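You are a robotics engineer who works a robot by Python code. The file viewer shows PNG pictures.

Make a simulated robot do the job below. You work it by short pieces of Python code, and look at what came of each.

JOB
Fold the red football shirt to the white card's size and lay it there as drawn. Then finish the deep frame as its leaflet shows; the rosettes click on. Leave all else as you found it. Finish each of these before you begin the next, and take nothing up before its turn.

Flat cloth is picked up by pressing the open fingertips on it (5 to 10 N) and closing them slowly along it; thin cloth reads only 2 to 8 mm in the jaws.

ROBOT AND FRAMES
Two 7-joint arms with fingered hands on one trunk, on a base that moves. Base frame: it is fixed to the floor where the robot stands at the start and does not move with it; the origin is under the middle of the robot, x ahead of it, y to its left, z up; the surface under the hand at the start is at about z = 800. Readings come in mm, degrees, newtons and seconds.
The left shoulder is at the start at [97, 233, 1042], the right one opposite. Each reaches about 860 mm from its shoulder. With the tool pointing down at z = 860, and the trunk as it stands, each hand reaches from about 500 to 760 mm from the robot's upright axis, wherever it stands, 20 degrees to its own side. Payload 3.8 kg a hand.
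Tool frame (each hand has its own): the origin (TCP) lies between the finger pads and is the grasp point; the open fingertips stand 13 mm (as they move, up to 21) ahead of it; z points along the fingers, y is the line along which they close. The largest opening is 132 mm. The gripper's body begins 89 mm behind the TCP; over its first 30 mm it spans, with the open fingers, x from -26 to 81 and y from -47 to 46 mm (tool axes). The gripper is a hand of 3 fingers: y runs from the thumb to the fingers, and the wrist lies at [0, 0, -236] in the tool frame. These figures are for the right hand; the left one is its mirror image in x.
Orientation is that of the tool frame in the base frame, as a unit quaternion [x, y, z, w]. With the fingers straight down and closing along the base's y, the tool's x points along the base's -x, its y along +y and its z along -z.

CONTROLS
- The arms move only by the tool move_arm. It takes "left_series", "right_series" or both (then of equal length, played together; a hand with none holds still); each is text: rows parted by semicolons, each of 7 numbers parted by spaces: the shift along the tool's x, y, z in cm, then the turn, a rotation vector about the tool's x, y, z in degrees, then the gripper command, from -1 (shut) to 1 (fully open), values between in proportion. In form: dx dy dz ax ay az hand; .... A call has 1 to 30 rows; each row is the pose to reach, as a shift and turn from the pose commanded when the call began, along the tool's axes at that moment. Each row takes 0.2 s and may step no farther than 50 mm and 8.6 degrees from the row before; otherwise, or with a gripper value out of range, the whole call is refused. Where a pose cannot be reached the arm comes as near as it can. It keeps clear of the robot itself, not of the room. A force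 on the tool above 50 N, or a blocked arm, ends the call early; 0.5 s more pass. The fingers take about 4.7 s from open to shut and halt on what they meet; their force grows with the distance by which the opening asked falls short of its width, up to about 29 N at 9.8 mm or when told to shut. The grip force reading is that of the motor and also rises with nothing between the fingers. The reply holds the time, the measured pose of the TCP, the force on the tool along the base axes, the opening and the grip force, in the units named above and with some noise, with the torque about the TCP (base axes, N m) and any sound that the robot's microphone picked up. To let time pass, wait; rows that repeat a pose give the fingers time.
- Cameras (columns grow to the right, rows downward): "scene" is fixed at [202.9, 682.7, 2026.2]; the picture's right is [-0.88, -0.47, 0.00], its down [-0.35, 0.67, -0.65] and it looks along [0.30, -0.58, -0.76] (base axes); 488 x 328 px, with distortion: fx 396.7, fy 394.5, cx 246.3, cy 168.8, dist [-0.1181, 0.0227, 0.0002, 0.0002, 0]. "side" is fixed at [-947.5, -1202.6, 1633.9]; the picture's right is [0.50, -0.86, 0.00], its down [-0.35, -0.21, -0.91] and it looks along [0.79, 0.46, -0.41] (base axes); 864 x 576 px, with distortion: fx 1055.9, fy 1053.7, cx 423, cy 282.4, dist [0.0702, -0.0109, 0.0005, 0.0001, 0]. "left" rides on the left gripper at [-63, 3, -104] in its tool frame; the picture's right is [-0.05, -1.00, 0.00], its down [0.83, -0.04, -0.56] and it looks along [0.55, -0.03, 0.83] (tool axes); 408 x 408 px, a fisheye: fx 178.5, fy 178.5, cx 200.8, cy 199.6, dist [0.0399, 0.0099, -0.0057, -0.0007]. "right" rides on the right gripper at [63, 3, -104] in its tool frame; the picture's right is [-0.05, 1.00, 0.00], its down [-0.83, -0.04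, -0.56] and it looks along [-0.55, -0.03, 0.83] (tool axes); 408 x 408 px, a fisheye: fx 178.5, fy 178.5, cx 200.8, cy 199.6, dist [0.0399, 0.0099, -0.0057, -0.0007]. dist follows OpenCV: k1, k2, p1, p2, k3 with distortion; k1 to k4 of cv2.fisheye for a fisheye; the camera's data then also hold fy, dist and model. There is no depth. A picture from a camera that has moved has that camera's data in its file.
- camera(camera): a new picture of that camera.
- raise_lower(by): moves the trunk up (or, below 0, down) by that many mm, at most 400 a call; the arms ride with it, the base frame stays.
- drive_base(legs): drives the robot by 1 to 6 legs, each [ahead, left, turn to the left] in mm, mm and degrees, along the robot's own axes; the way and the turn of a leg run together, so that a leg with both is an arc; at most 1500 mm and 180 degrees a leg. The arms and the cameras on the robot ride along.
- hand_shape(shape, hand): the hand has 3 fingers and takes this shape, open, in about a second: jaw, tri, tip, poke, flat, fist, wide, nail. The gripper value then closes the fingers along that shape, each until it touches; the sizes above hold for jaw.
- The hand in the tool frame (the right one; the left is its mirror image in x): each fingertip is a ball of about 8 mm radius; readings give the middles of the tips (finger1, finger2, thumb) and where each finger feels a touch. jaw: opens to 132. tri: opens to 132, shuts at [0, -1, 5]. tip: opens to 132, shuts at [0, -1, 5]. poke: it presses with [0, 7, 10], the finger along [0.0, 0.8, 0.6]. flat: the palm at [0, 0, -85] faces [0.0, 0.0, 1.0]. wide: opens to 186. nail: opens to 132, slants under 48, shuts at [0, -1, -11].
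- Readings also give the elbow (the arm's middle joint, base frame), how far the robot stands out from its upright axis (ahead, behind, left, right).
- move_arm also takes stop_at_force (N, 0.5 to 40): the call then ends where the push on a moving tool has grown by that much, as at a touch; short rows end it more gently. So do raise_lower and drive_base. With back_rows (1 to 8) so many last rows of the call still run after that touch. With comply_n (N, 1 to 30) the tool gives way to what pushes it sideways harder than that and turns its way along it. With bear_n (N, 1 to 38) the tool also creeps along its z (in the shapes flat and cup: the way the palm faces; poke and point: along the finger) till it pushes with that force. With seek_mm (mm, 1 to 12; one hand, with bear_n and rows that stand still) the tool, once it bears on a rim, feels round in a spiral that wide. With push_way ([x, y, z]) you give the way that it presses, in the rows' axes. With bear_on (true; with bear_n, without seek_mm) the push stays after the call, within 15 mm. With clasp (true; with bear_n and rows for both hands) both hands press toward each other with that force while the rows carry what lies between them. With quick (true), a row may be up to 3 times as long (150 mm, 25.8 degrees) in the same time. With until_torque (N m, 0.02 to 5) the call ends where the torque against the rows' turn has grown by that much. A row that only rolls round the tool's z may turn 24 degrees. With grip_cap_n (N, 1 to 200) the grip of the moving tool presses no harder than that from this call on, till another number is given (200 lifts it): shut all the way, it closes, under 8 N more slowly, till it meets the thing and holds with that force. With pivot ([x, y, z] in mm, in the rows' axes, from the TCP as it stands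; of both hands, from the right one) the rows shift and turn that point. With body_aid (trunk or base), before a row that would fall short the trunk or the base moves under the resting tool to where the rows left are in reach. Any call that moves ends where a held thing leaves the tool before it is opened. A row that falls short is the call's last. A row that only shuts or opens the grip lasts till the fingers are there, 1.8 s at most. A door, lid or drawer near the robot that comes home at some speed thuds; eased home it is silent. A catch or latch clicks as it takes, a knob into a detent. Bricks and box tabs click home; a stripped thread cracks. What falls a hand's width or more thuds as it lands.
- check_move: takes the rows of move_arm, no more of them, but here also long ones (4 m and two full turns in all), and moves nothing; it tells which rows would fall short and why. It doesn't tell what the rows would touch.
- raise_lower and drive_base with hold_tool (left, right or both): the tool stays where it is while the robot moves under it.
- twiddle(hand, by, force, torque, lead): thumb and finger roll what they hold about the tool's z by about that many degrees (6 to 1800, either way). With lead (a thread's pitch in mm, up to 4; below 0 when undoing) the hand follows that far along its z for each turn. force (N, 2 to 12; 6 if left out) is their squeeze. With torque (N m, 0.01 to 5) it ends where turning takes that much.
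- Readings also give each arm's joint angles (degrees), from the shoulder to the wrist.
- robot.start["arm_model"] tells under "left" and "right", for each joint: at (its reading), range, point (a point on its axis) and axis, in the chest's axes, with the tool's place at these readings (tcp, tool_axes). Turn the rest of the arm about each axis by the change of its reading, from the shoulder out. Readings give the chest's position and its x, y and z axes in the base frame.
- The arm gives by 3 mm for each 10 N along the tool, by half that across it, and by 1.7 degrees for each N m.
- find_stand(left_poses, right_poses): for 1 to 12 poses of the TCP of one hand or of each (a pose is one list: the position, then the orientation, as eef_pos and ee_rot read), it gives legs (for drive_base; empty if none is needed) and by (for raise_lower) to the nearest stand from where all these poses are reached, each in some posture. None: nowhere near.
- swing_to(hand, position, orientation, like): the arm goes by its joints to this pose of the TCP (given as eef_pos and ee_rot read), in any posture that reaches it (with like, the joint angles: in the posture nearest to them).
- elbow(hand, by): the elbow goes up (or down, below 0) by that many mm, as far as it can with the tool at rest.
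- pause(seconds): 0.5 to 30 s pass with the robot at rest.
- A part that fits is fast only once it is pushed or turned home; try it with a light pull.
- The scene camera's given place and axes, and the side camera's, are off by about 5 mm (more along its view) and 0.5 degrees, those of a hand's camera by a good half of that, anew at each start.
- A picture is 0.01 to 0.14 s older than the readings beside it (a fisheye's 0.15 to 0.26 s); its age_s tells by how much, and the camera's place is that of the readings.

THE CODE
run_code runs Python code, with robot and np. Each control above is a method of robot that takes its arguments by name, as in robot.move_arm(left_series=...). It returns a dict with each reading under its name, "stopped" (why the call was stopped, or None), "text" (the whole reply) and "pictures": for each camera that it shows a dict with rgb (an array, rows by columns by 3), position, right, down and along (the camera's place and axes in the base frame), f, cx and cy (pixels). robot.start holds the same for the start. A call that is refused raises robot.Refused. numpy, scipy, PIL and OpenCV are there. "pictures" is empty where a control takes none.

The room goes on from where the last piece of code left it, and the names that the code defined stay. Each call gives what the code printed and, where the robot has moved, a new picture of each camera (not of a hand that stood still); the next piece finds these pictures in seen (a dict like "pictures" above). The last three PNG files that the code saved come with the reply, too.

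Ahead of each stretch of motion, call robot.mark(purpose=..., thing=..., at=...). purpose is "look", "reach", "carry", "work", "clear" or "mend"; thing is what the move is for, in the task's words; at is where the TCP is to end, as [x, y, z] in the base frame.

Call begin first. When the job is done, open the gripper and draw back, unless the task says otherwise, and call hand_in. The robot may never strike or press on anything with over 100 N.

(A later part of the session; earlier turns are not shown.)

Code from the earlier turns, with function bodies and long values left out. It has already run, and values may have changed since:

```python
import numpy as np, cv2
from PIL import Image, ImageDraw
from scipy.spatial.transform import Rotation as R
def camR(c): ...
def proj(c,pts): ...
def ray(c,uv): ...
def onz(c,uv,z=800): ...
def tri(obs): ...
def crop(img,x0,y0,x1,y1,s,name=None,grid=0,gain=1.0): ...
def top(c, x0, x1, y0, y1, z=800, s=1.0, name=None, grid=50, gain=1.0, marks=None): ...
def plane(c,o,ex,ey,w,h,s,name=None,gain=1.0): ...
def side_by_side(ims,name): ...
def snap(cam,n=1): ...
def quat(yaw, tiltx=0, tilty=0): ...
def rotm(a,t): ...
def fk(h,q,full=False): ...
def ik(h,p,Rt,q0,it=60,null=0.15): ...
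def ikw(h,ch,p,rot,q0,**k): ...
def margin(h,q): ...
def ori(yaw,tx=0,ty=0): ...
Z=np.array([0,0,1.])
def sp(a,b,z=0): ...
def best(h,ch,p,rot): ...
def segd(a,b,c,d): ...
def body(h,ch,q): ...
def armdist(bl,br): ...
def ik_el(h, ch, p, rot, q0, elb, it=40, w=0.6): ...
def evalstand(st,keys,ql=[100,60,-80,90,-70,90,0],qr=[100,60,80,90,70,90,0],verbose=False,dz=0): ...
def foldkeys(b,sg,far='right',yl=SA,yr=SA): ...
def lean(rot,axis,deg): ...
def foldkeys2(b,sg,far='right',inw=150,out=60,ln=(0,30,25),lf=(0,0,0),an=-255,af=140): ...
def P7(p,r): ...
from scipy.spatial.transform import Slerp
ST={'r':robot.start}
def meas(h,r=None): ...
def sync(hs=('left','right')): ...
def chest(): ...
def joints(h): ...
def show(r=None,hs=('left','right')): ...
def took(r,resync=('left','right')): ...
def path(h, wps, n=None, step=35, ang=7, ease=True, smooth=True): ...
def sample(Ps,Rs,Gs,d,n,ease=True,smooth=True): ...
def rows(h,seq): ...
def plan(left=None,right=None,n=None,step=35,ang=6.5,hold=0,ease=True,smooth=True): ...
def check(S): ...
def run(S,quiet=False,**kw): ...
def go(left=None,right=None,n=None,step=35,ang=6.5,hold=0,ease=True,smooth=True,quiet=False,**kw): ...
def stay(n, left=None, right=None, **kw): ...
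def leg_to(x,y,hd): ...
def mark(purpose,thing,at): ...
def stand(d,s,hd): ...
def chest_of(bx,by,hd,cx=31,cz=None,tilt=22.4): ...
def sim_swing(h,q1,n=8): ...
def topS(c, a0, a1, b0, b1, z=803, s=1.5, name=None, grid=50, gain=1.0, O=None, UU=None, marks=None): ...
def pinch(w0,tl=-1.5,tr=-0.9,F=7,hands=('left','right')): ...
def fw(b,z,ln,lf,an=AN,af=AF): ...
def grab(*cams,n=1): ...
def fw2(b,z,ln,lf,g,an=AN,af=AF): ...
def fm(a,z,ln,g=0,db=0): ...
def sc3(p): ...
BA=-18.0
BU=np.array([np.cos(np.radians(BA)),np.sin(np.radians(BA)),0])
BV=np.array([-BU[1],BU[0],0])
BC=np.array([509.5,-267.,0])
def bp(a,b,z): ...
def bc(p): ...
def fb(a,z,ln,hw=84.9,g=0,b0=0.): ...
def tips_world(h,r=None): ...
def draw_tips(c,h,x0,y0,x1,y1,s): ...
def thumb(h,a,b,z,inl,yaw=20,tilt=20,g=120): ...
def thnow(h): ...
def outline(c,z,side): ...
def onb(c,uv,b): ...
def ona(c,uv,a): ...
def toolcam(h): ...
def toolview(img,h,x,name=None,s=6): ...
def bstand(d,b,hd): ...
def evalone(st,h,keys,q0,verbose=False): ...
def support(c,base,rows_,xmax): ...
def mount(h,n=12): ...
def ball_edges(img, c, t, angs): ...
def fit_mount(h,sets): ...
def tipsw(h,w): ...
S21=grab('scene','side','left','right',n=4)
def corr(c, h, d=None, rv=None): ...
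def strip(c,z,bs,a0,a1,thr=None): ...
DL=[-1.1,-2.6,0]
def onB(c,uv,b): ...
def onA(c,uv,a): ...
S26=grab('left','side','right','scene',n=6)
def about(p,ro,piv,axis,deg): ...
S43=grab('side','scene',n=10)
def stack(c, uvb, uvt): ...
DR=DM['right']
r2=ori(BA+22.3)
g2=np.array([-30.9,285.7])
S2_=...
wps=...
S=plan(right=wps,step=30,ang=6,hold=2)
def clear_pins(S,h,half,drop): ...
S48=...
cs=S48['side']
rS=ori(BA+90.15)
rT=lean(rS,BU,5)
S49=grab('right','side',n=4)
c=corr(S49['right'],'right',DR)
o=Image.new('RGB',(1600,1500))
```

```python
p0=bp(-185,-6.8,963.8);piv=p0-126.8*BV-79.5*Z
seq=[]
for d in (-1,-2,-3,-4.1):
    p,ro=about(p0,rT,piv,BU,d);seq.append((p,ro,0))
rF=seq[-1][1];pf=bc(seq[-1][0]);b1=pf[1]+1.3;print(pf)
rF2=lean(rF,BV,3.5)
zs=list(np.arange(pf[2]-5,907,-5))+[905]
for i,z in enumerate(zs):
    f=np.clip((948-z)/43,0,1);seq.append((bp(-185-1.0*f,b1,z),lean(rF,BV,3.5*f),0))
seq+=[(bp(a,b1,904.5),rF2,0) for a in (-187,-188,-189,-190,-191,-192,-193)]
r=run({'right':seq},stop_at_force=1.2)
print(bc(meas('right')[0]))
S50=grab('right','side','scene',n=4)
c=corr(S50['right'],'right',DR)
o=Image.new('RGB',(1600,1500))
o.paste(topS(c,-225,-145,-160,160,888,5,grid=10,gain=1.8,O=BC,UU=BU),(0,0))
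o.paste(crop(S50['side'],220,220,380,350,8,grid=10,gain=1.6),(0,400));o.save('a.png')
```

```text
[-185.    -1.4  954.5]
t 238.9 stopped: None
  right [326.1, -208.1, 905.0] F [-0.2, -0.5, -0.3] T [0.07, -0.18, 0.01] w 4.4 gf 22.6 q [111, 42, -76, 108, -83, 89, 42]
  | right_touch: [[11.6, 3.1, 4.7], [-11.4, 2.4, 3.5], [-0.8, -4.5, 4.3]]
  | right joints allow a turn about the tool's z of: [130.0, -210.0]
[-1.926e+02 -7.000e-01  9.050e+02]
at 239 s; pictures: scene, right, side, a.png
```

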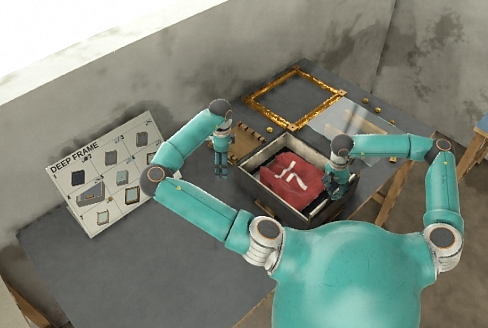

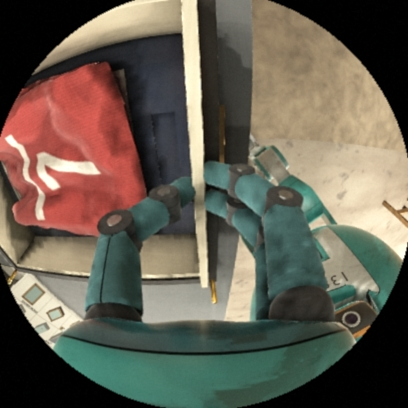

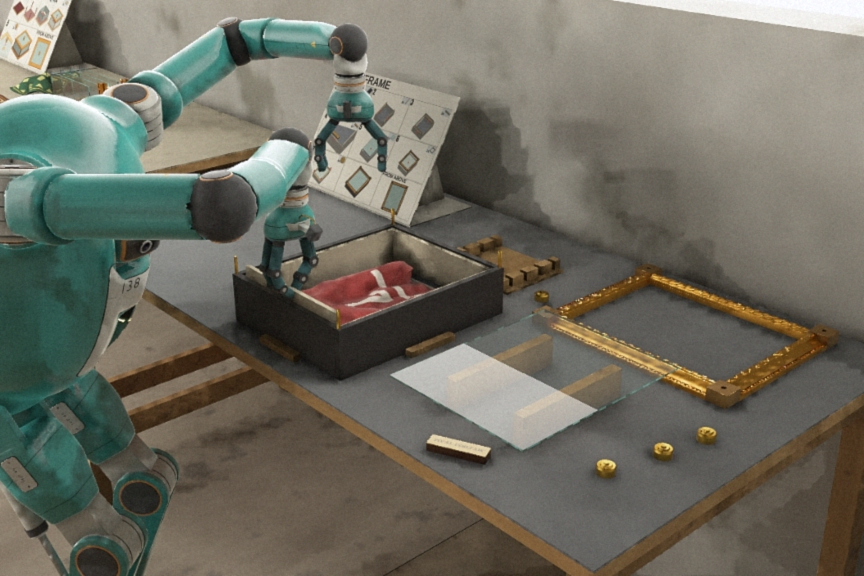

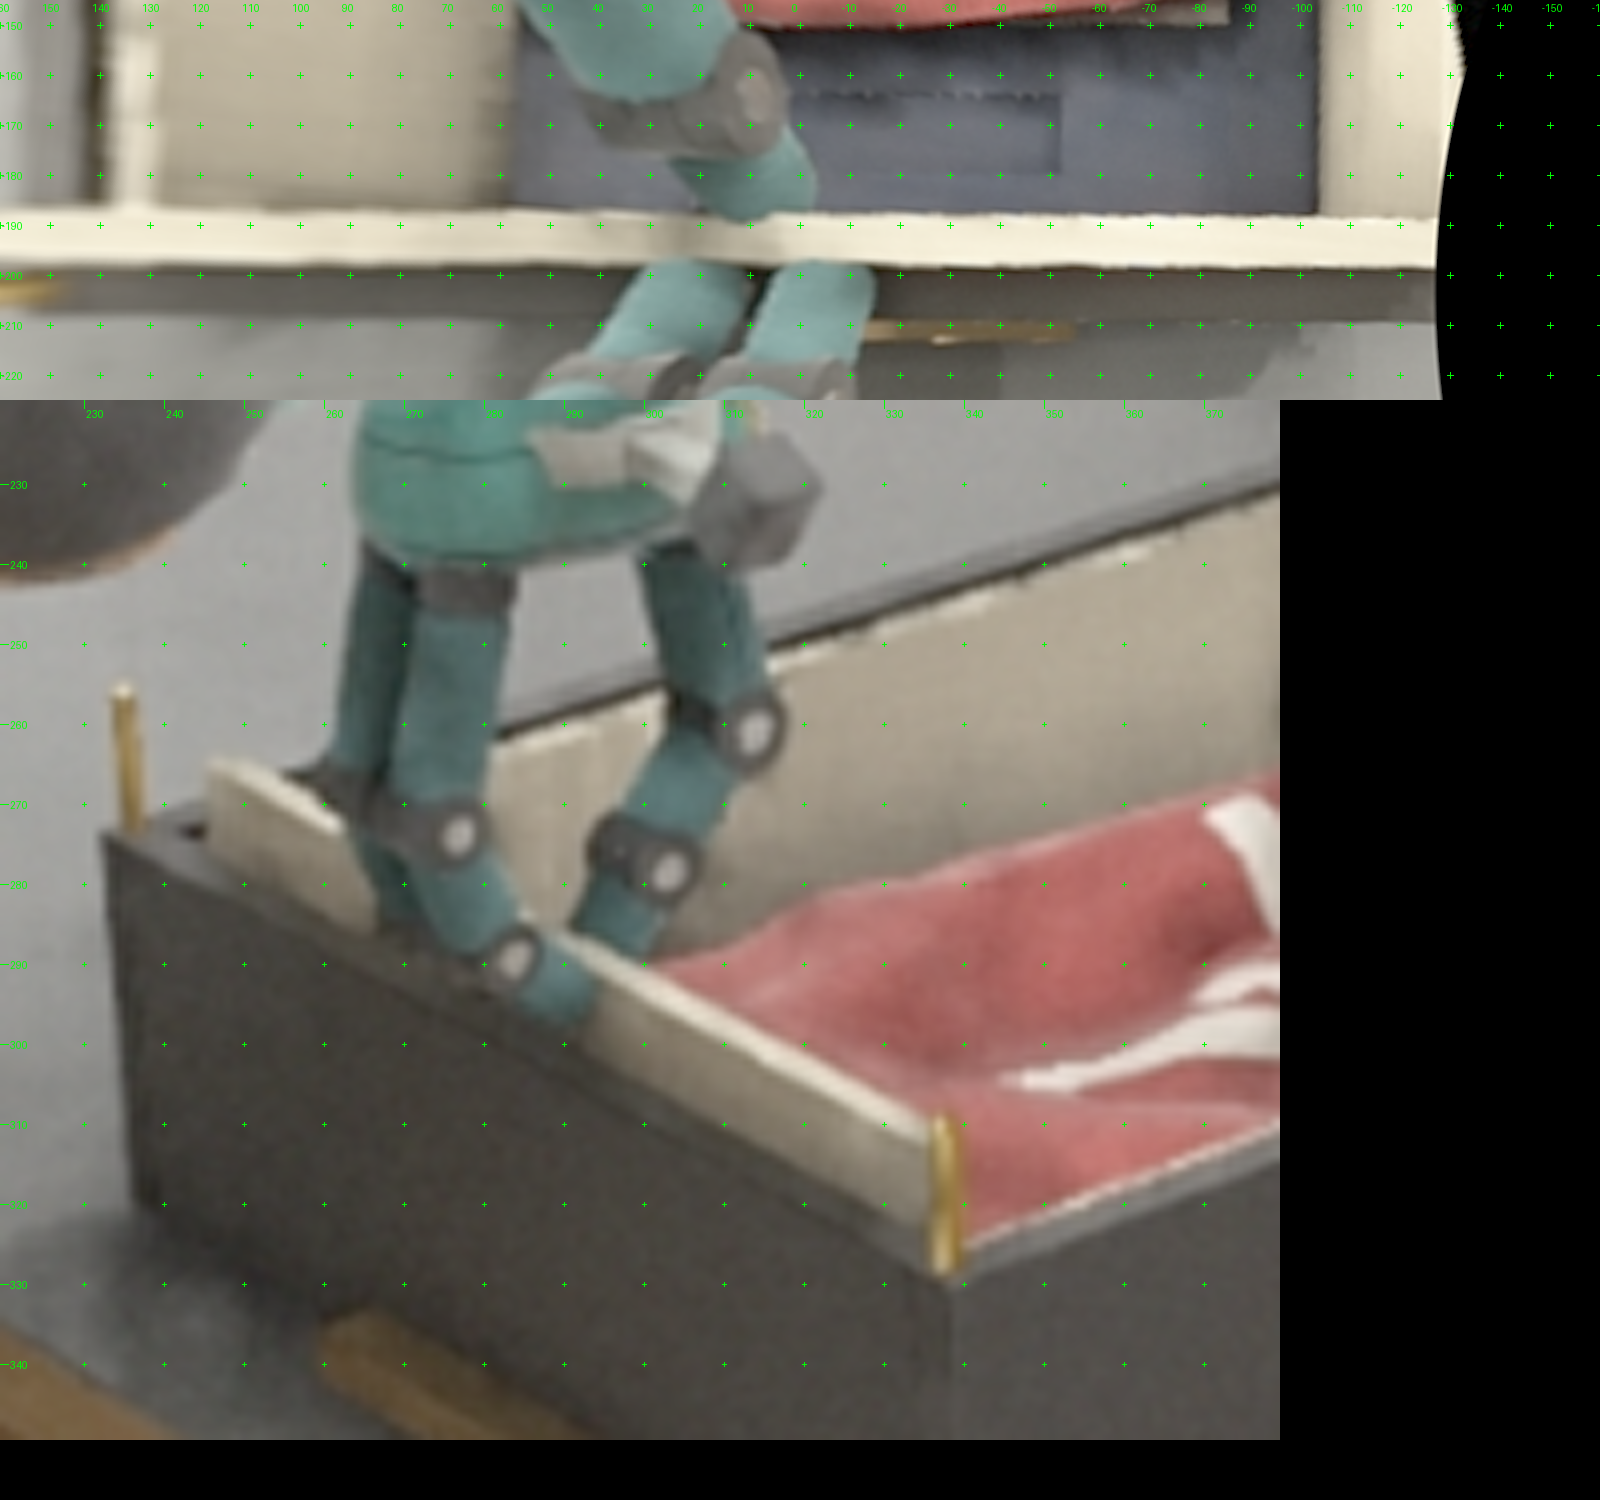

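```python
r=run({'right':[(bp(-193,b1,903),rF2,0)]+[(bp(-193,b1,903),rF2,16)]*3})
S51=grab('right','side','scene','left',n=5)
c=corr(S51['right'],'right',DR)
o=Image.new('RGB',(1600,1500))
o.paste(topS(c,-225,-145,-160,160,885,5,grid=10,gain=1.8,O=BC,UU=BU),(0,0))
o.paste(crop(S51['side'],220,220,380,350,8,grid=10,gain=1.6),(0,400));o.save('a.png')
topS(c,-200,-110,-100,100,813,8,'b.png',grid=10,gain=2.0,O=BC,UU=BU)
crop(S26['right'],85,135,170,185,16,'c.png',grid=10)
```

```text
t 240.5 stopped: None
  right [325.9, -208.1, 904.1] F [-0.4, -0.4, 0.8] T [0.07, -0.09, 0.01] w 16.0 gf 0.3 q [111, 42, -76, 108, -83, 89, 42]
  | left_mean force: [0.25, 0.01, 0.21]
  | right_mean force: [-0.4, -0.41, 0.88]
  | right joints allow a turn about the tool's z of: [130.0, -210.0]
at 241 s; pictures: scene, right, side, a.png, b.png, c.png
```

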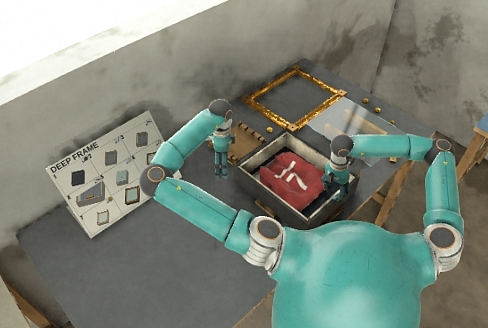

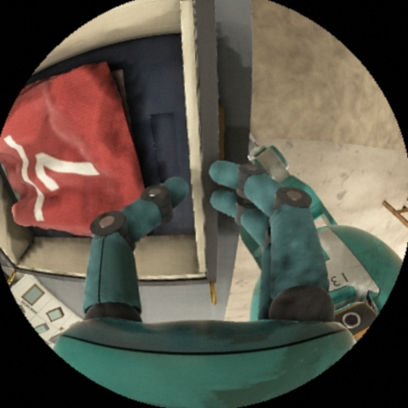

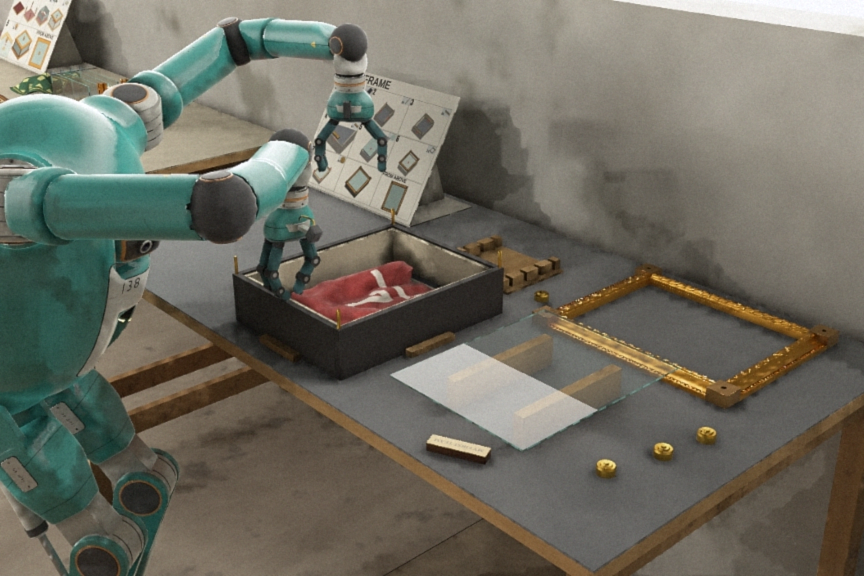

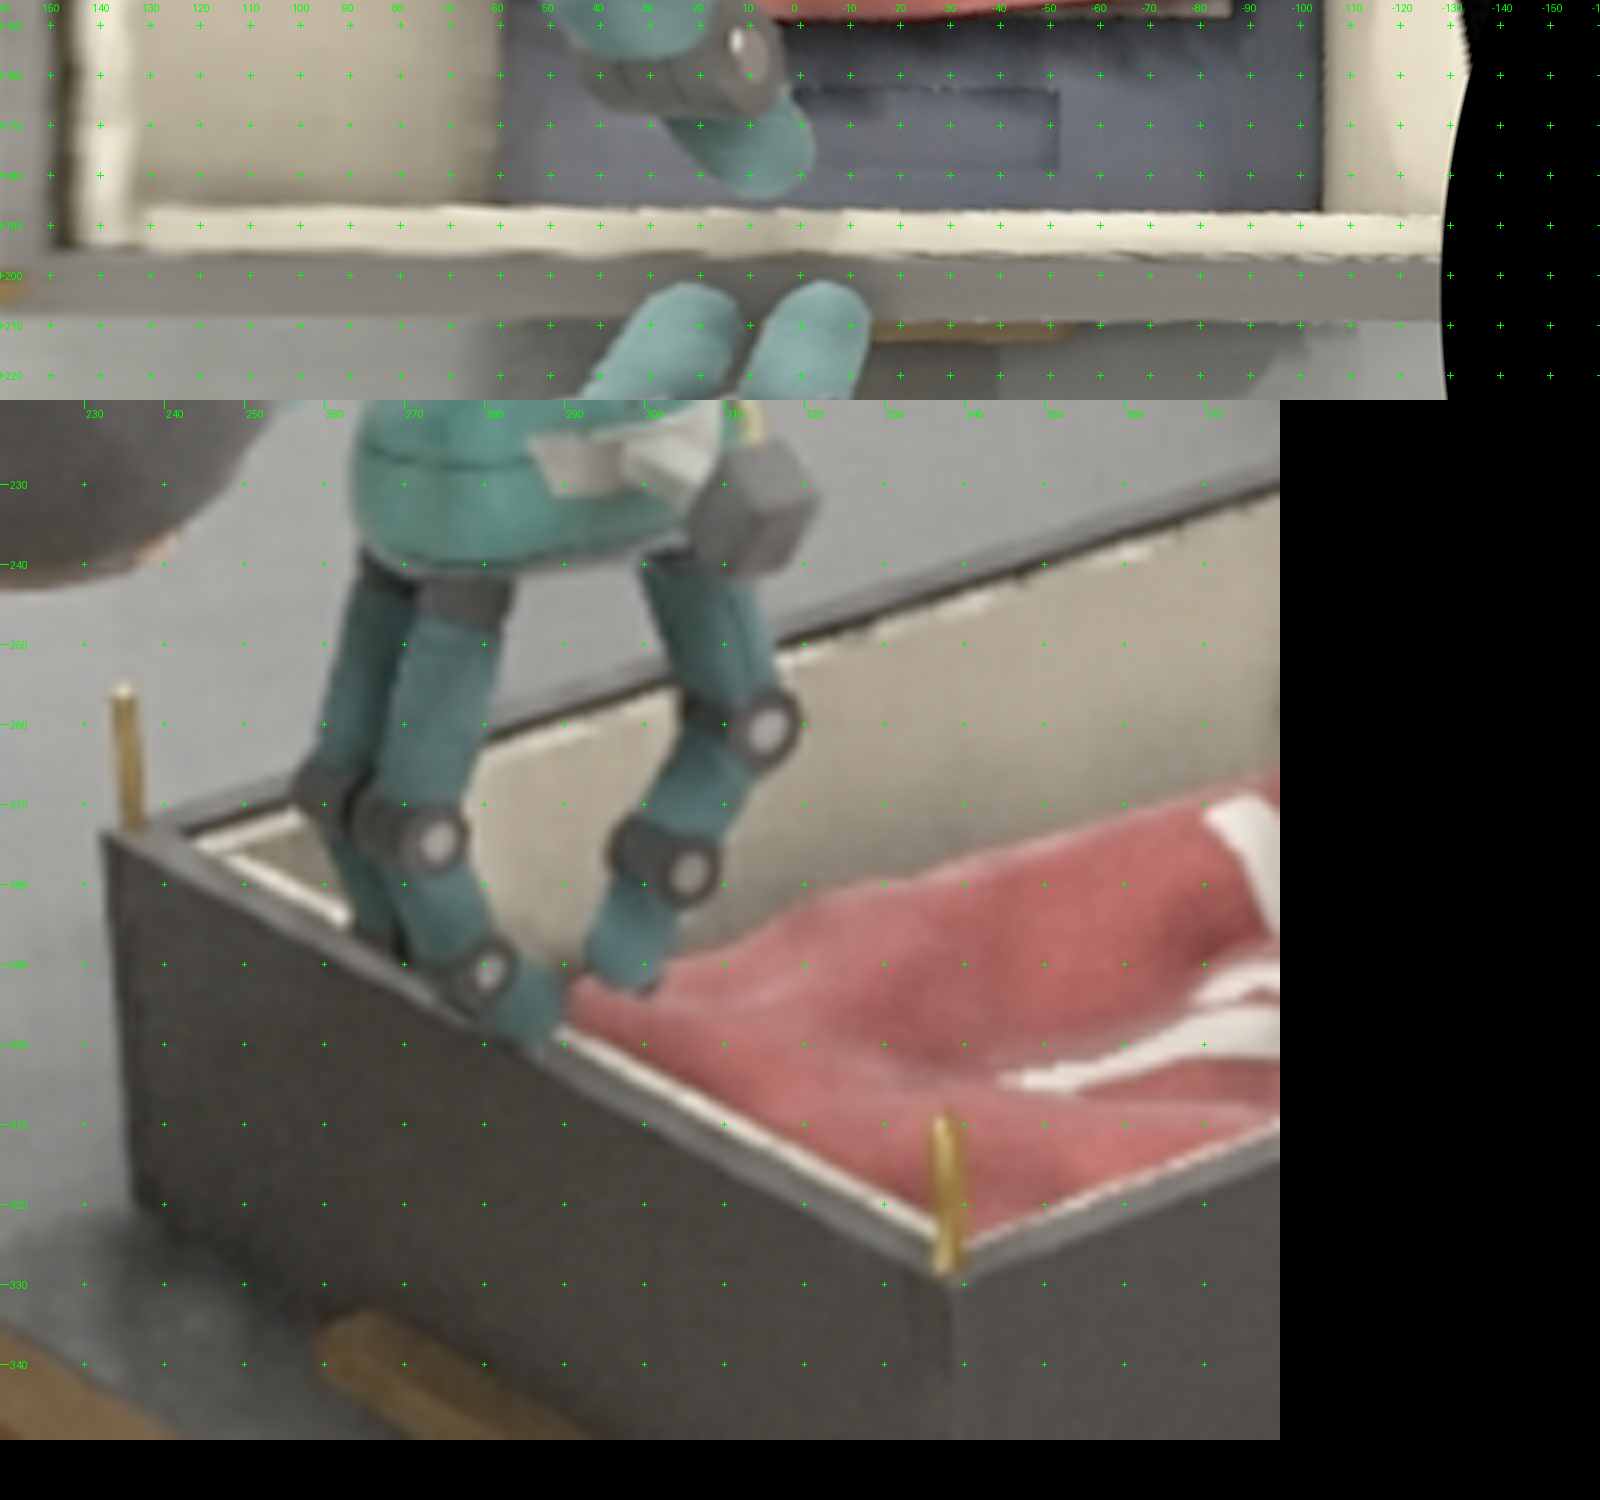

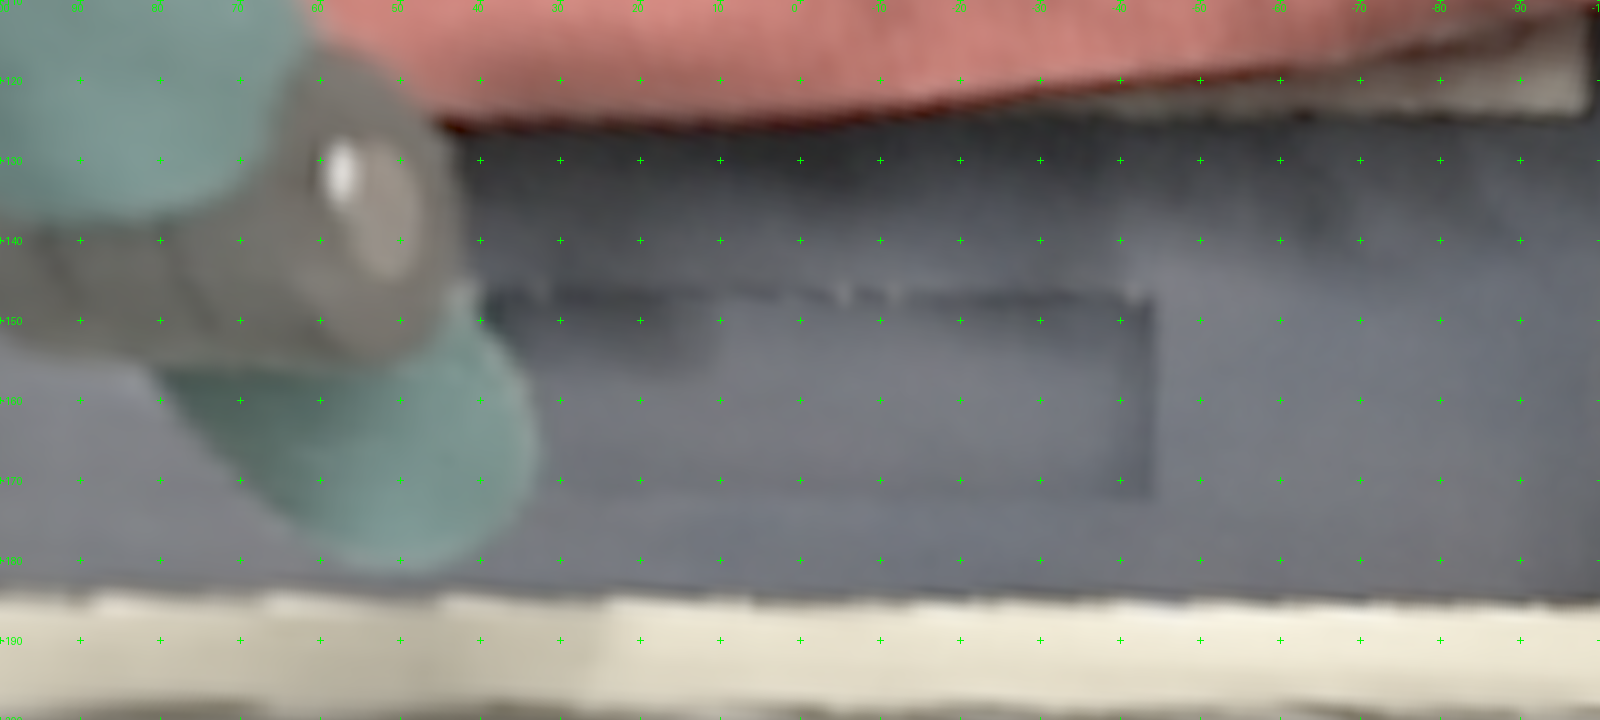

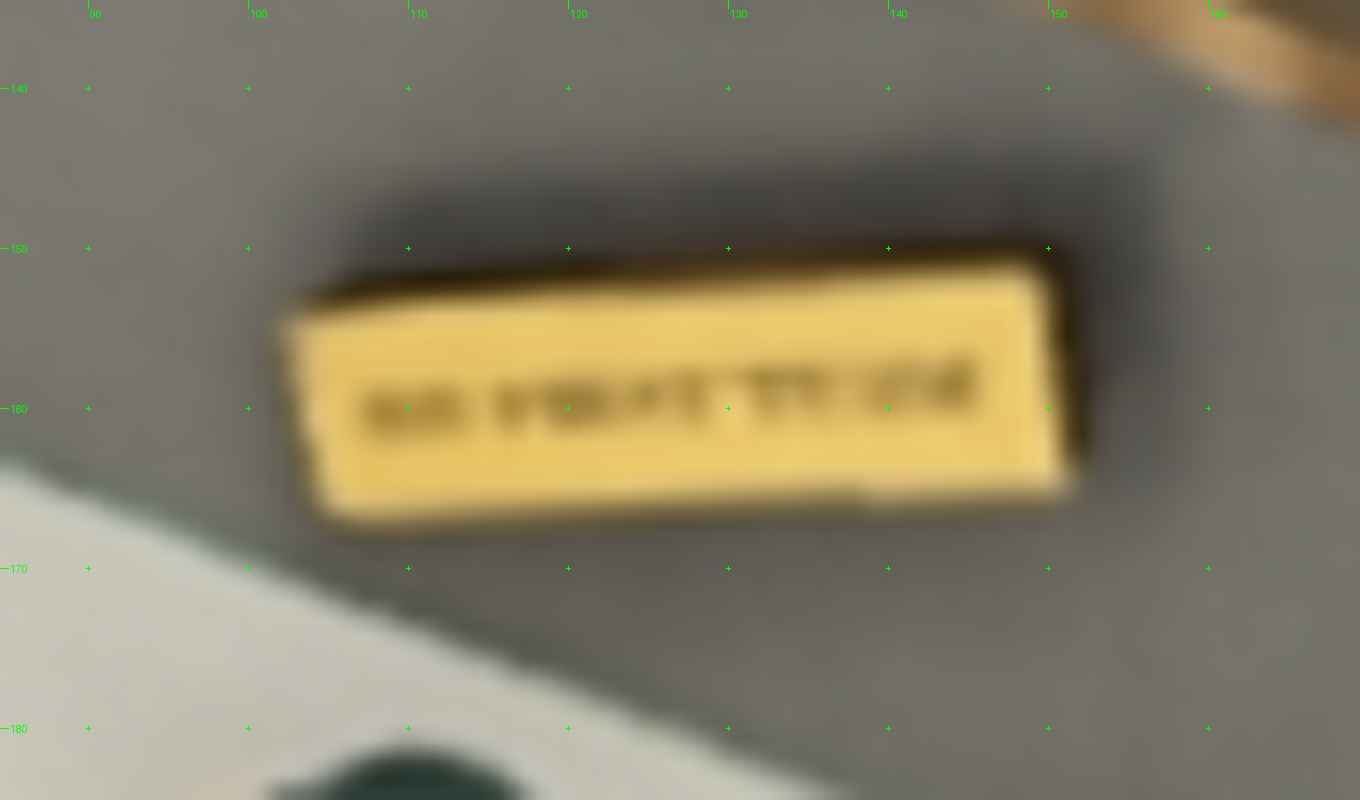

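```python
cr=corr(S26['right'],'right',DR);cs=S43['side'];cc=S21['scene']
print('right cam at',bc(cr['position']))
P=[bc(onz(cr,uv,808)) for uv in ((149.7,150.7),(102.3,154.3),(104.8,167.3),(151.5,165.5))];print('plaque',P,[round(np.linalg.norm(P[i]-P[(i+1)%4]),1) for i in range(4)])
for z in (844,846,848):
    G=[bc(onz(cr,uv,z)) for uv in ((209.7,212.3),(60.7,153.2))];print('glass near corners',G,round(np.linalg.norm(G[0]-G[1]),1))
print('scene plaque',[bc(onz(cc,uv,812)) for uv in ((395,161),(398.3,146.7),(392.3,145.7),(389.2,160.2))])
cl=corr(S26['left'],'left',DL)
o=Image.new('RGB',(1800,1000))
o.paste(topS(cr,-280,-150,-560,-240,808,4,grid=20,gain=1.2,O=BC,UU=BU),(0,0));o.paste(topS(cr,-280,-150,-560,-240,846,4,grid=20,gain=1.2,O=BC,UU=BU),(0,500));o.save('a.png')
print(chest(),chest_of(*ST['r']['robot x, y, heading']))
```

```text
right cam at [-358.5 -354.8 1091.1]
plaque [array([-241.4, -395.2,  808. ]), array([-203.1, -478. ,  808. ]), array([-179.2, -468.6,  808. ]), array([-216.6, -384.2,  808. ])] [np.float64(91.2), np.float64(25.7), np.float64(92.3), np.float64(27.1)]
glass near corners [array([-190.9, -261.3,  844. ]), array([-196.9, -544.5,  844. ])] 283.3
glass near corners [array([-192.2, -262. ,  846. ]), array([-198.2, -543. ,  846. ])] 281.1
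glass near corners [array([-193.6, -262.8,  848. ]), array([-199.6, -541.4,  848. ])] 278.7
scene plaque [array([-239.9, -394.3,  812. ]), array([-205.1, -478. ,  812. ]), array([-183.2, -464. ,  812. ]), array([-220. , -380.3,  812. ])]
(array([ 180.9,  141.7, 1115.6]), array([[ 3.83998739e-01,  9.10380398e-01,  1.54118459e-01],
       [-8.44865784e-01,  4.13772318e-01, -3.39108060e-01],
       [-3.72487282e-01,  7.65460035e-06,  9.28037297e-01]])) (array([ 180.10761405,  139.1242764 , 1112.3       ]), array([[ 0.37899272,  0.91212012,  0.15620952],
       [-0.84329704,  0.40992303, -0.34758196],
       [-0.38107038,  0.        ,  0.92454603]]))
at 241 s; pictures: a.png
```

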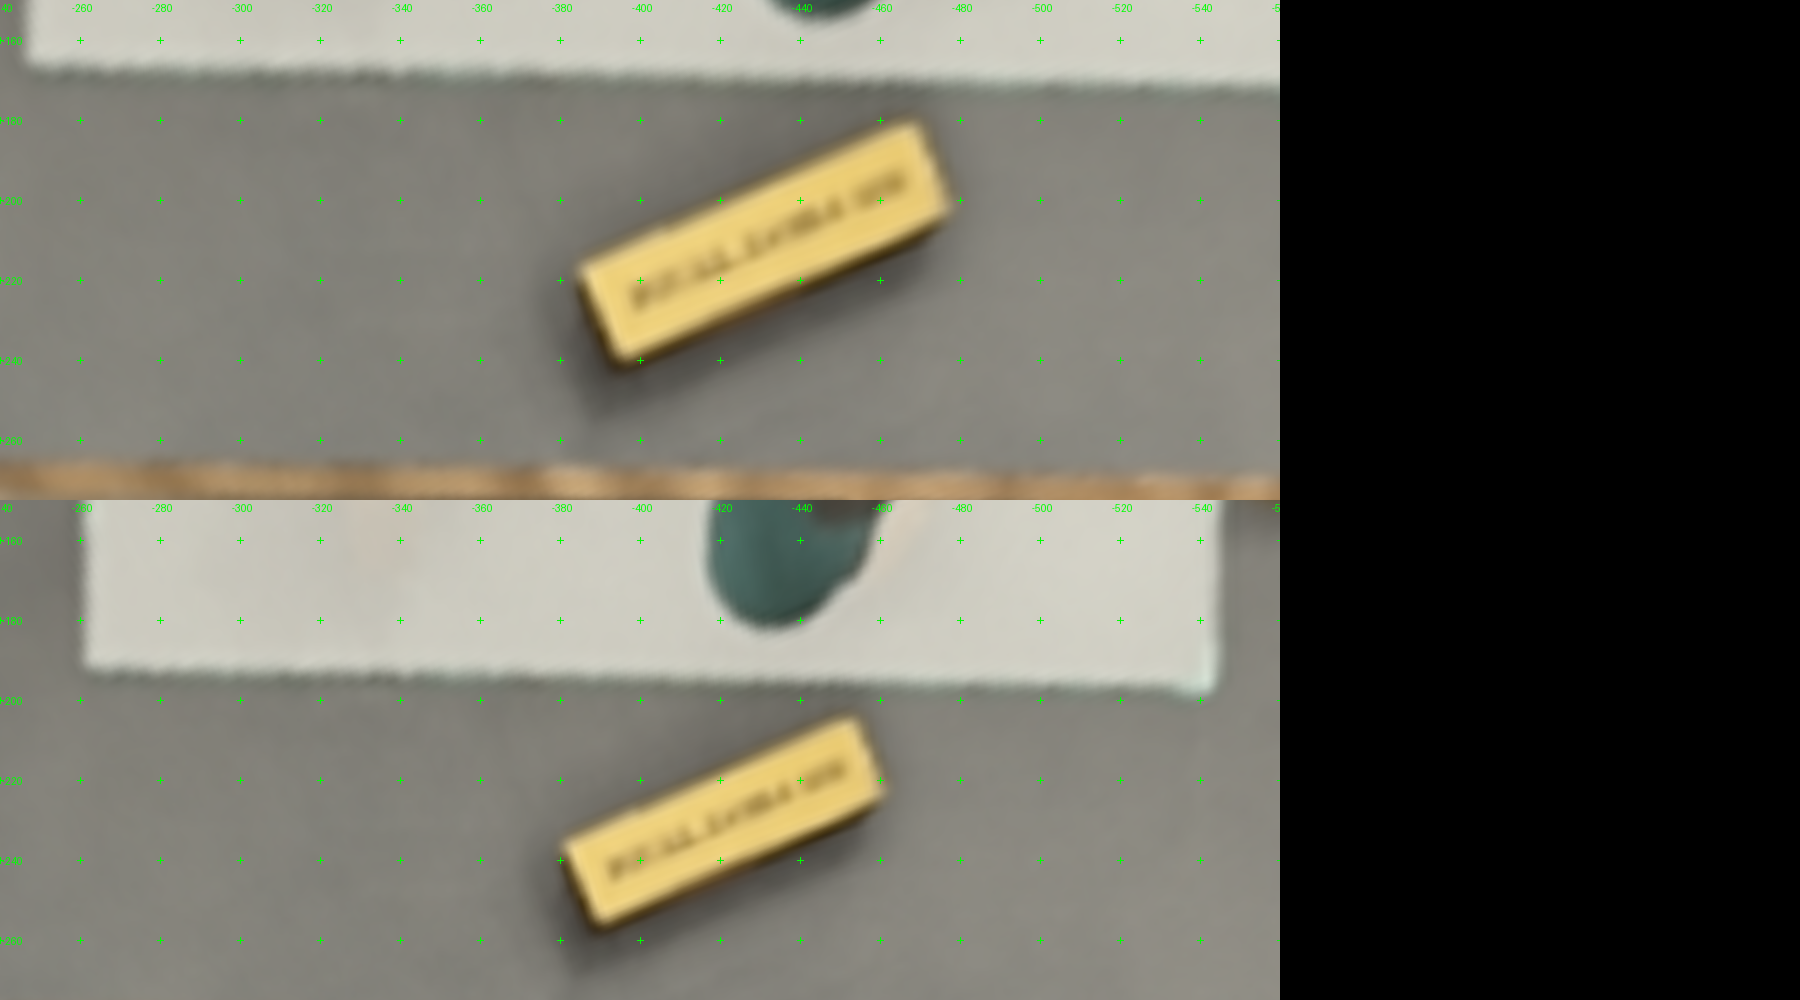

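```python
def chest_of(bx,by,hd,cx=29,cz=1114,tilt=22.1):
    Rz=R.from_euler('z',hd,degrees=True).as_matrix()
    return np.array([bx,by,0])+Rz@np.array([cx,0,cz]),Rz@R.from_euler('y',tilt,degrees=True).as_matrix()
def plq(yaw,th=40): return ori(BA+yaw)*R.from_euler('y',-th,degrees=True)
print(np.round(plq(20).apply([0,0,1])@np.array([BU,BV,Z]).T,2))
def stand(a,b,hd):
    p=bp(a,b,0);return float(p[0]),float(p[1]),BA+hd
def chain(st,h,keys,q0,n=4):
    ch=chest_of(*st);q=np.array(q0,float);out=[];prev=None;ok=True;mm=99
    for nm,p,ro in keys:
        steps=[(p,ro)] if prev is None else [(prev[0]+(p-prev[0])*t,Slerp([0,1],R.from_quat([prev[1].as_quat(),ro.as_quat()]))(t)) for t in np.linspace(0,1,n+1)[1:]]
        bad=False
        for pp,rr in steps:
            q,e,a=ikw(h,ch,pp,rr,q,it=40 if prev is None else 16,null=0.08)
            if e>2 or a>1: bad=True
        prev=(p,ro);ok&=not bad;mm=min(mm,margin(h,q).min())
        w=ch[1].T@(body(h,ch,q)[2]-ch[0])
        out.append(nm+(':X' if bad else '')+str(np.round(q).astype(int).tolist()))
    return ok,round(mm),out
PK=[('app',bp(-260,-440,880),plq(20)),('pick',bp(-212,-430,815),plq(20)),('up',bp(-260,-440,900),plq(20))]
def PL(sg): return [('mid',bp(-200,-250,1010),plq(20+sg*80,25)),('hov',bp(-150,0,985),plq(176 if sg>0 else -184)),('put',bp(-159,0,830),plq(176))]
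res=[]
qn=np.array([110,70,-75,100,-75,90,40.])
for a in (-560,-620,-680,-740):
  for b in (-500,-400,-300,-200):
    for hd in (-30,-15,0,15):
      for sg in (1,-1):
        ok,mm,out=chain(stand(a,b,hd),'left',PK+PL(sg),qn,n=3)
        if ok: print(a,b,hd,sg,mm,out[1],out[-1])
```

```text
[ 0.6   0.22 -0.77]
-560 -500 15 1 2 pick[131, 10, -112, 128, -122, 85, 68] put[108, 46, -120, 40, -58, 104, 78]
-560 -400 -15 1 2 pick[132, 13, -114, 128, -105, 87, 88] put[106, 97, -117, 93, -61, 91, 106]
-560 -400 0 1 2 pick[133, 5, -110, 119, -108, 86, 75] put[107, 73, -112, 80, -60, 96, 105]
-560 -400 15 1 2 pick[134, -3, -105, 110, -112, 84, 63] put[112, 46, -116, 58, -55, 101, 97]
-560 -300 -30 1 4 pick[130, 15, -113, 118, -96, 87, 88] put[79, 113, -95, 110, -58, 83, 118]
-560 -300 -15 1 5 pick[133, 4, -109, 107, -98, 86, 75] put[103, 90, -108, 101, -58, 89, 122]
-560 -300 0 1 8 pick[134, -7, -105, 97, -102, 86, 64] put[111, 65, -112, 86, -54, 92, 118]
-560 -300 15 1 4 pick[136, -17, -100, 88, -106, 85, 53] put[115, 39, -114, 65, -50, 98, 110]
-560 -200 -30 1 9 pick[130, 6, -111, 94, -91, 88, 73] put[97, 102, -106, 114, -56, 80, 134]
-560 -200 -15 1 14 pick[131, -8, -106, 81, -95, 88, 61] put[108, 78, -110, 103, -53, 84, 133]
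-560 -200 0 1 2 pick[129, -21, -99, 68, -104, 91, 48] put[114, 54, -112, 86, -48, 88, 127]
-620 -500 0 1 2 pick[126, 26, -116, 130, -123, 86, 68] put[102, 61, -118, 39, -58, 104, 77]
-620 -400 -15 1 2 pick[128, 22, -115, 124, -111, 87, 77] put[103, 88, -115, 76, -58, 95, 100]
-620 -400 0 1 2 pick[130, 11, -111, 113, -112, 84, 64] put[108, 61, -116, 58, -55, 101, 96]
-620 -300 -30 1 2 pick[127, 24, -115, 116, -102, 87, 79] put[64, 105, -75, 96, -57, 91, 115]
-620 -300 -15 1 3 pick[129, 10, -111, 103, -103, 85, 67] put[104, 82, -110, 85, -55, 93, 115]
-620 -300 0 1 3 pick[131, -2, -106, 91, -105, 84, 55] put[110, 55, -113, 66, -51, 98, 109]
-620 -200 -30 1 7 pick[127, 12, -112, 92, -96, 87, 66] put[99, 96, -107, 100, -53, 86, 127]
-620 -200 -15 1 10 pick[128, -3, -108, 77, -99, 87, 53] put[108, 71, -111, 86, -50, 89, 125]
-620 -200 0 1 4 pick[128, -19, -103, 61, -103, 86, 40] put[113, 46, -112, 66, -46, 95, 118]
-680 -400 -15 1 2 pick[124, 30, -114, 118, -116, 86, 65] put[101, 75, -116, 54, -54, 101, 90]
-680 -300 -30 1 2 pick[123, 31, -114, 112, -107, 87, 69] put[101, 96, -117, 79, -52, 92, 106]
-680 -300 -15 1 2 pick[126, 16, -111, 98, -107, 84, 58] put[105, 71, -113, 64, -51, 98, 105]
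-680 -200 -30 1 4 pick[123, 18, -112, 88, -101, 86, 58] put[100, 89, -108, 83, -50, 91, 119]
-680 -200 -15 1 4 pick[124, 0, -108, 70, -103, 85, 45] put[107, 63, -111, 67, -47, 96, 116]
-740 -300 -30 1 2 pick[120, 37, -113, 105, -112, 86, 59] put[98, 85, -116, 57, -48, 99, 96]
-740 -200 -30 1 2 pick[120, 22, -110, 82, -105, 85, 49] put[101, 79, -112, 62, -46, 98, 109]
at 241 s; pictures: none, as the robot has not moved
```

```python
rGl=ori(BA+90)
def GK(sg):  # glass keys for a hand, sg=+1 left
    return [('gh',bp(-21,-400+sg*160,930),rGl),('g',bp(-21,-400+sg*150,855),rGl),('gu',bp(-21,-400+sg*150,965),rGl),('bh',bp(-21,sg*150,965),rGl),('b',bp(-21,sg*150,900),rGl)]
for st in ((-560,-250,0),(-560,-200,0),(-590,-250,0),(-590,-220,-5),(-620,-250,-8),(-620,-200,-10),(-620,-250,0)):
    s=stand(*st)
    print(st)
    print('   ',chain(s,'left',PK+PL(1),qn,n=3))
    print('   ',chain(s,'left',GK(1),qn,n=2))
    print('   ',chain(s,'right',GK(-1),qn,n=2))
def P7(p,ro): return [float(x) for x in p]+[float(x) for x in ro.as_quat()]
r=robot.find_stand(left_poses=[P7(p,ro) for _,p,ro in (PK[1],PL(1)[2],GK(1)[1],GK(1)[4])],right_poses=[P7(p,ro) for _,p,ro in (GK(-1)[1],GK(-1)[4])])
print(r['text'] if isinstance(r,dict) else r)
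```

```text
(-560, -250, 0)
    (True, 9, ['app[142, -13, -93, 88, -93, 93, 59]', 'pick[134, -14, -103, 84, -100, 87, 57]', 'up[144, -11, -92, 89, -92, 94, 58]', 'mid[142, 29, -93, 96, -55, 99, 100]', 'hov[131, 65, -113, 88, -42, 105, 125]', 'put[112, 60, -112, 87, -51, 90, 123]'])
    (True, 27, ['gh[120, 38, -85, 79, -77, 85, 66]', 'g[114, 34, -89, 78, -81, 78, 67]', 'gu[124, 37, -86, 76, -73, 87, 65]', 'bh[113, 85, -88, 85, -75, 88, 23]', 'b[106, 84, -89, 86, -77, 80, 24]'])
    (True, 26, ['gh[108, 78, -82, 92, -79, 85, 38]', 'g[102, 74, -85, 93, -83, 77, 41]', 'gu[113, 77, -82, 92, -76, 89, 39]', 'bh[126, 18, -84, 56, -74, 89, 64]', 'b[121, 17, -88, 58, -76, 83, 65]'])
(-560, -200, 0)
    (True, 2, ['app[142, -21, -92, 72, -94, 94, 51]', 'pick[129, -21, -99, 68, -104, 91, 48]', 'up[143, -19, -89, 73, -93, 96, 50]', 'mid[142, 20, -92, 85, -55, 101, 99]', 'hov[131, 59, -112, 87, -38, 102, 129]', 'put[114, 54, -112, 86, -48, 88, 127]'])
    (True, 28, ['gh[121, 29, -85, 71, -76, 85, 66]', 'g[116, 25, -89, 69, -80, 78, 67]', 'gu[126, 28, -86, 67, -73, 87, 65]', 'bh[115, 82, -88, 89, -75, 87, 31]', 'b[108, 81, -89, 91, -78, 80, 32]'])
    (True, 25, ['gh[106, 82, -81, 89, -79, 86, 31]', 'g[99, 79, -84, 90, -82, 77, 33]', 'gu[110, 82, -81, 89, -77, 90, 32]', 'bh[124, 28, -83, 67, -75, 89, 65]', 'b[120, 27, -88, 69, -77, 82, 66]'])
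(-590, -250, 0)
    (True, 8, ['app[140, -11, -95, 86, -96, 92, 55]', 'pick[132, -12, -104, 81, -102, 86, 53]', 'up[142, -9, -93, 87, -94, 93, 54]', 'mid[141, 28, -95, 90, -57, 100, 94]', 'hov[130, 60, -114, 78, -41, 107, 120]', 'put[112, 56, -112, 78, -50, 93, 119]'])
    (True, 27, ['gh[120, 34, -85, 69, -77, 86, 60]', 'g[114, 31, -89, 68, -80, 79, 60]', 'gu[124, 33, -86, 66, -73, 88, 58]', 'bh[114, 80, -88, 76, -75, 88, 20]', 'b[107, 79, -89, 77, -76, 81, 21]'])
    (True, 24, ['gh[109, 73, -83, 84, -79, 86, 34]', 'g[103, 70, -86, 84, -82, 78, 36]', 'gu[114, 73, -84, 83, -76, 89, 35]', 'bh[126, 13, -85, 42, -73, 91, 55]', 'b[121, 12, -88, 44, -75, 85, 56]'])
(-590, -220, -5)
    (True, 10, ['app[139, -11, -96, 81, -94, 93, 54]', 'pick[131, -12, -104, 76, -100, 87, 52]', 'up[142, -10, -94, 81, -92, 93, 53]', 'mid[141, 29, -96, 90, -56, 100, 98]', 'hov[130, 66, -114, 84, -40, 105, 126]', 'put[112, 61, -112, 84, -49, 90, 124]'])
    (True, 27, ['gh[119, 38, -86, 72, -77, 85, 64]', 'g[114, 34, -89, 71, -80, 78, 65]', 'gu[123, 37, -86, 69, -73, 88, 63]', 'bh[113, 87, -88, 84, -75, 88, 26]', 'b[105, 86, -89, 86, -77, 80, 27]'])
    (True, 24, ['gh[110, 67, -84, 76, -79, 87, 28]', 'g[104, 64, -86, 77, -81, 78, 30]', 'gu[115, 66, -85, 75, -76, 89, 28]', 'bh[127, 10, -85, 38, -72, 91, 50]', 'b[122, 9, -88, 42, -74, 85, 52]'])
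(-620, -250, -8)
    (True, 7, ['app[137, -2, -99, 90, -95, 92, 57]', 'pick[129, -3, -107, 85, -102, 85, 55]', 'up[140, -1, -98, 91, -93, 92, 56]', 'mid[140, 37, -99, 93, -57, 99, 95]', 'hov[128, 70, -115, 79, -43, 108, 120]', 'put[109, 65, -112, 78, -51, 93, 118]'])
    (True, 26, ['gh[117, 44, -86, 72, -77, 86, 60]', 'g[112, 41, -89, 71, -80, 79, 61]', 'gu[121, 43, -87, 69, -74, 88, 59]', 'bh[111, 88, -88, 75, -75, 89, 18]', 'b[103, 87, -89, 77, -75, 80, 19]'])
    (False, 2, ['gh[113, 53, -85, 62, -78, 88, 25]', 'g[107, 50, -87, 62, -80, 80, 26]', 'gu[118, 53, -87, 61, -75, 90, 25]', 'bh:X[130, -10, -85, 4, -72, 94, 34]', 'b:X[124, -12, -87, 4, -74, 89, 33]'])
(-620, -200, -10)
    (True, 9, ['app[136, -8, -98, 77, -94, 93, 51]', 'pick[128, -8, -106, 71, -100, 86, 49]', 'up[139, -7, -97, 77, -92, 93, 50]', 'mid[140, 31, -98, 85, -56, 101, 96]', 'hov[129, 68, -114, 81, -40, 106, 126]', 'put[110, 63, -111, 81, -48, 91, 123]'])
    (True, 27, ['gh[118, 39, -86, 67, -77, 86, 62]', 'g[113, 36, -89, 65, -80, 79, 62]', 'gu[122, 38, -87, 64, -74, 88, 61]', 'bh[112, 89, -88, 82, -75, 88, 26]', 'b[104, 88, -89, 84, -76, 80, 27]'])
    (False, 2, ['gh[112, 52, -85, 54, -78, 89, 16]', 'g[107, 50, -87, 55, -79, 81, 18]', 'gu[117, 52, -87, 53, -76, 91, 16]', 'bh:X[129, -8, -86, 4, -72, 95, 29]', 'b:X[123, -10, -87, 4, -74, 90, 29]'])
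(-620, -250, 0)
    (True, 5, ['app[138, -9, -96, 84, -98, 91, 51]', 'pick[130, -10, -105, 78, -104, 85, 48]', 'up[141, -8, -95, 85, -95, 92, 50]', 'mid[140, 27, -96, 84, -59, 101, 89]', 'hov[128, 55, -115, 67, -41, 110, 115]', 'put[111, 51, -113, 67, -49, 96, 114]'])
    (True, 26, ['gh[119, 30, -85, 58, -77, 87, 52]', 'g[114, 26, -89, 56, -79, 80, 53]', 'gu[124, 29, -87, 54, -73, 89, 51]', 'bh[114, 74, -89, 65, -75, 89, 15]', 'b[107, 73, -89, 67, -76, 82, 16]'])
    (False, 13, ['gh[110, 68, -84, 74, -78, 87, 30]', 'g[104, 65, -86, 75, -81, 78, 31]', 'gu[114, 67, -85, 73, -76, 90, 30]', 'bh:X[127, 2, -85, 15, -74, 94, 40]', 'b[121, 1, -87, 18, -76, 88, 42]'])
legs: [[450.0, -300.0, 0.0], [0.0, 0.0, 30.0]]
by: 0.0
at 241 s; pictures: scene, side
```

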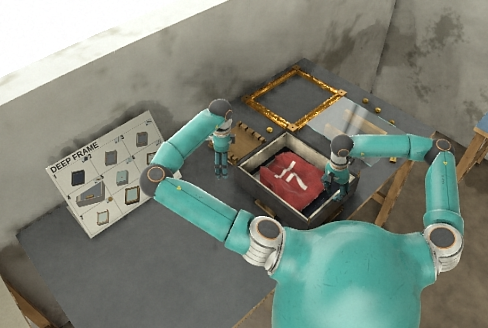

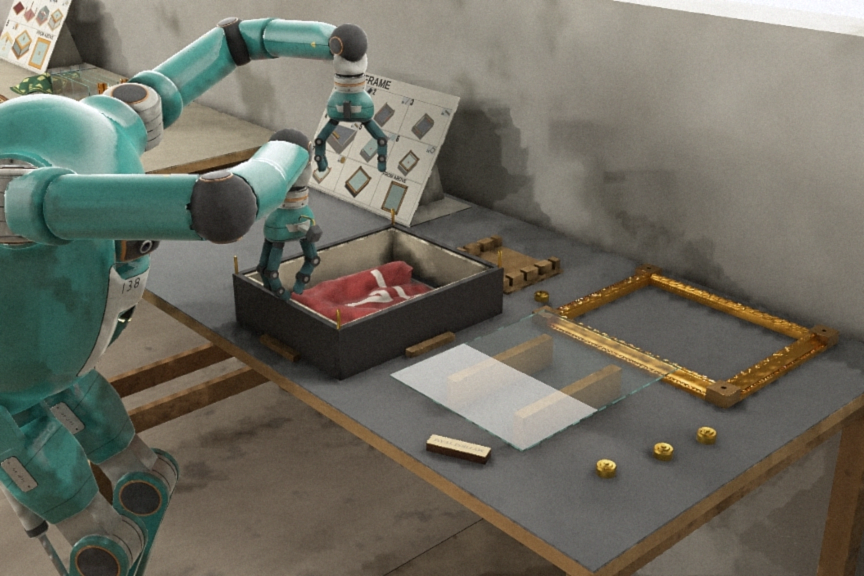

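```python
stC=stand(-585,-235,-2)
bx,by,bh=ST['r']['robot x, y, heading']
def carryback(p,ro,st):
    # pose now that becomes (p,ro) after the drive to st
    q=R.from_euler('z',bh-st[2],degrees=True)
    return np.array([bx,by,0])+q.apply(p-np.array([st[0],st[1],0])),q*ro
pR,rR=carryback(bp(-21,-610,1000),ori(BA+90),stC);print(bc(pR))
mark('clear','short liner',pR)
S=plan(right=[(bp(-193,-2,935),ori(BA+90),40),(bp(-215,-70,985),ori(BA+82),120),(pR,rR,120)],step=38,ang=7);c=check(S)
if 'every row' in c['text']:
    run(S)
    mark('reach','plaque',bp(-212,-430,815))
    leg=leg_to(*stC);print(leg)
    r=took(robot.drive_base(legs=[leg]));show(r)
    print(r['robot x, y, heading'],stC,bc(meas('left')[0]),bc(meas('right')[0]))
```

```text
[-335.2 -358.4 1000. ]
check: every row is in reach
right fingertips at the last pose, as now bent (base frame): [[62.0, -495.0, 996.0], [84.0, -485.0, 996.0], [87.0, -520.0, 997.0]]
t 243.5 stopped: None
  right [79.4, -504.2, 1000.4] F [-0.3, -0.3, 0.7] T [0.05, -0.07, -0.01] w 119.6 gf 0.1 q [109, 75, -74, 75, -80, 98, 24]
  | right joints allow a turn about the tool's z of: [150.0, -190.0]
[117.74052823987178, -559.5831562980893, 45.8]
t 248.9 stopped: None
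  left [441.8, -99.9, 1005.0] F [0.1, 0.3, 0.2] T [-0.03, 0.02, -0.01] w 98.8 gf 0.0 q [104, 97, -68, 106, -74, 95, 35]
  right [312.3, -836.1, 1000.9] F [-0.2, -0.7, 0.3] T [0.13, -0.04, 0.0] w 119.6 gf 0.1 q [109, 75, -74, 75, -80, 98, 24]
[-109.1, -304.7, -19.7] (-119.4870557107775, -309.7233396200169, -20.0) [-116.  138. 1005.] [ -11.7 -602.2 1000.9]
at 249 s; pictures: scene, right, left, side
```

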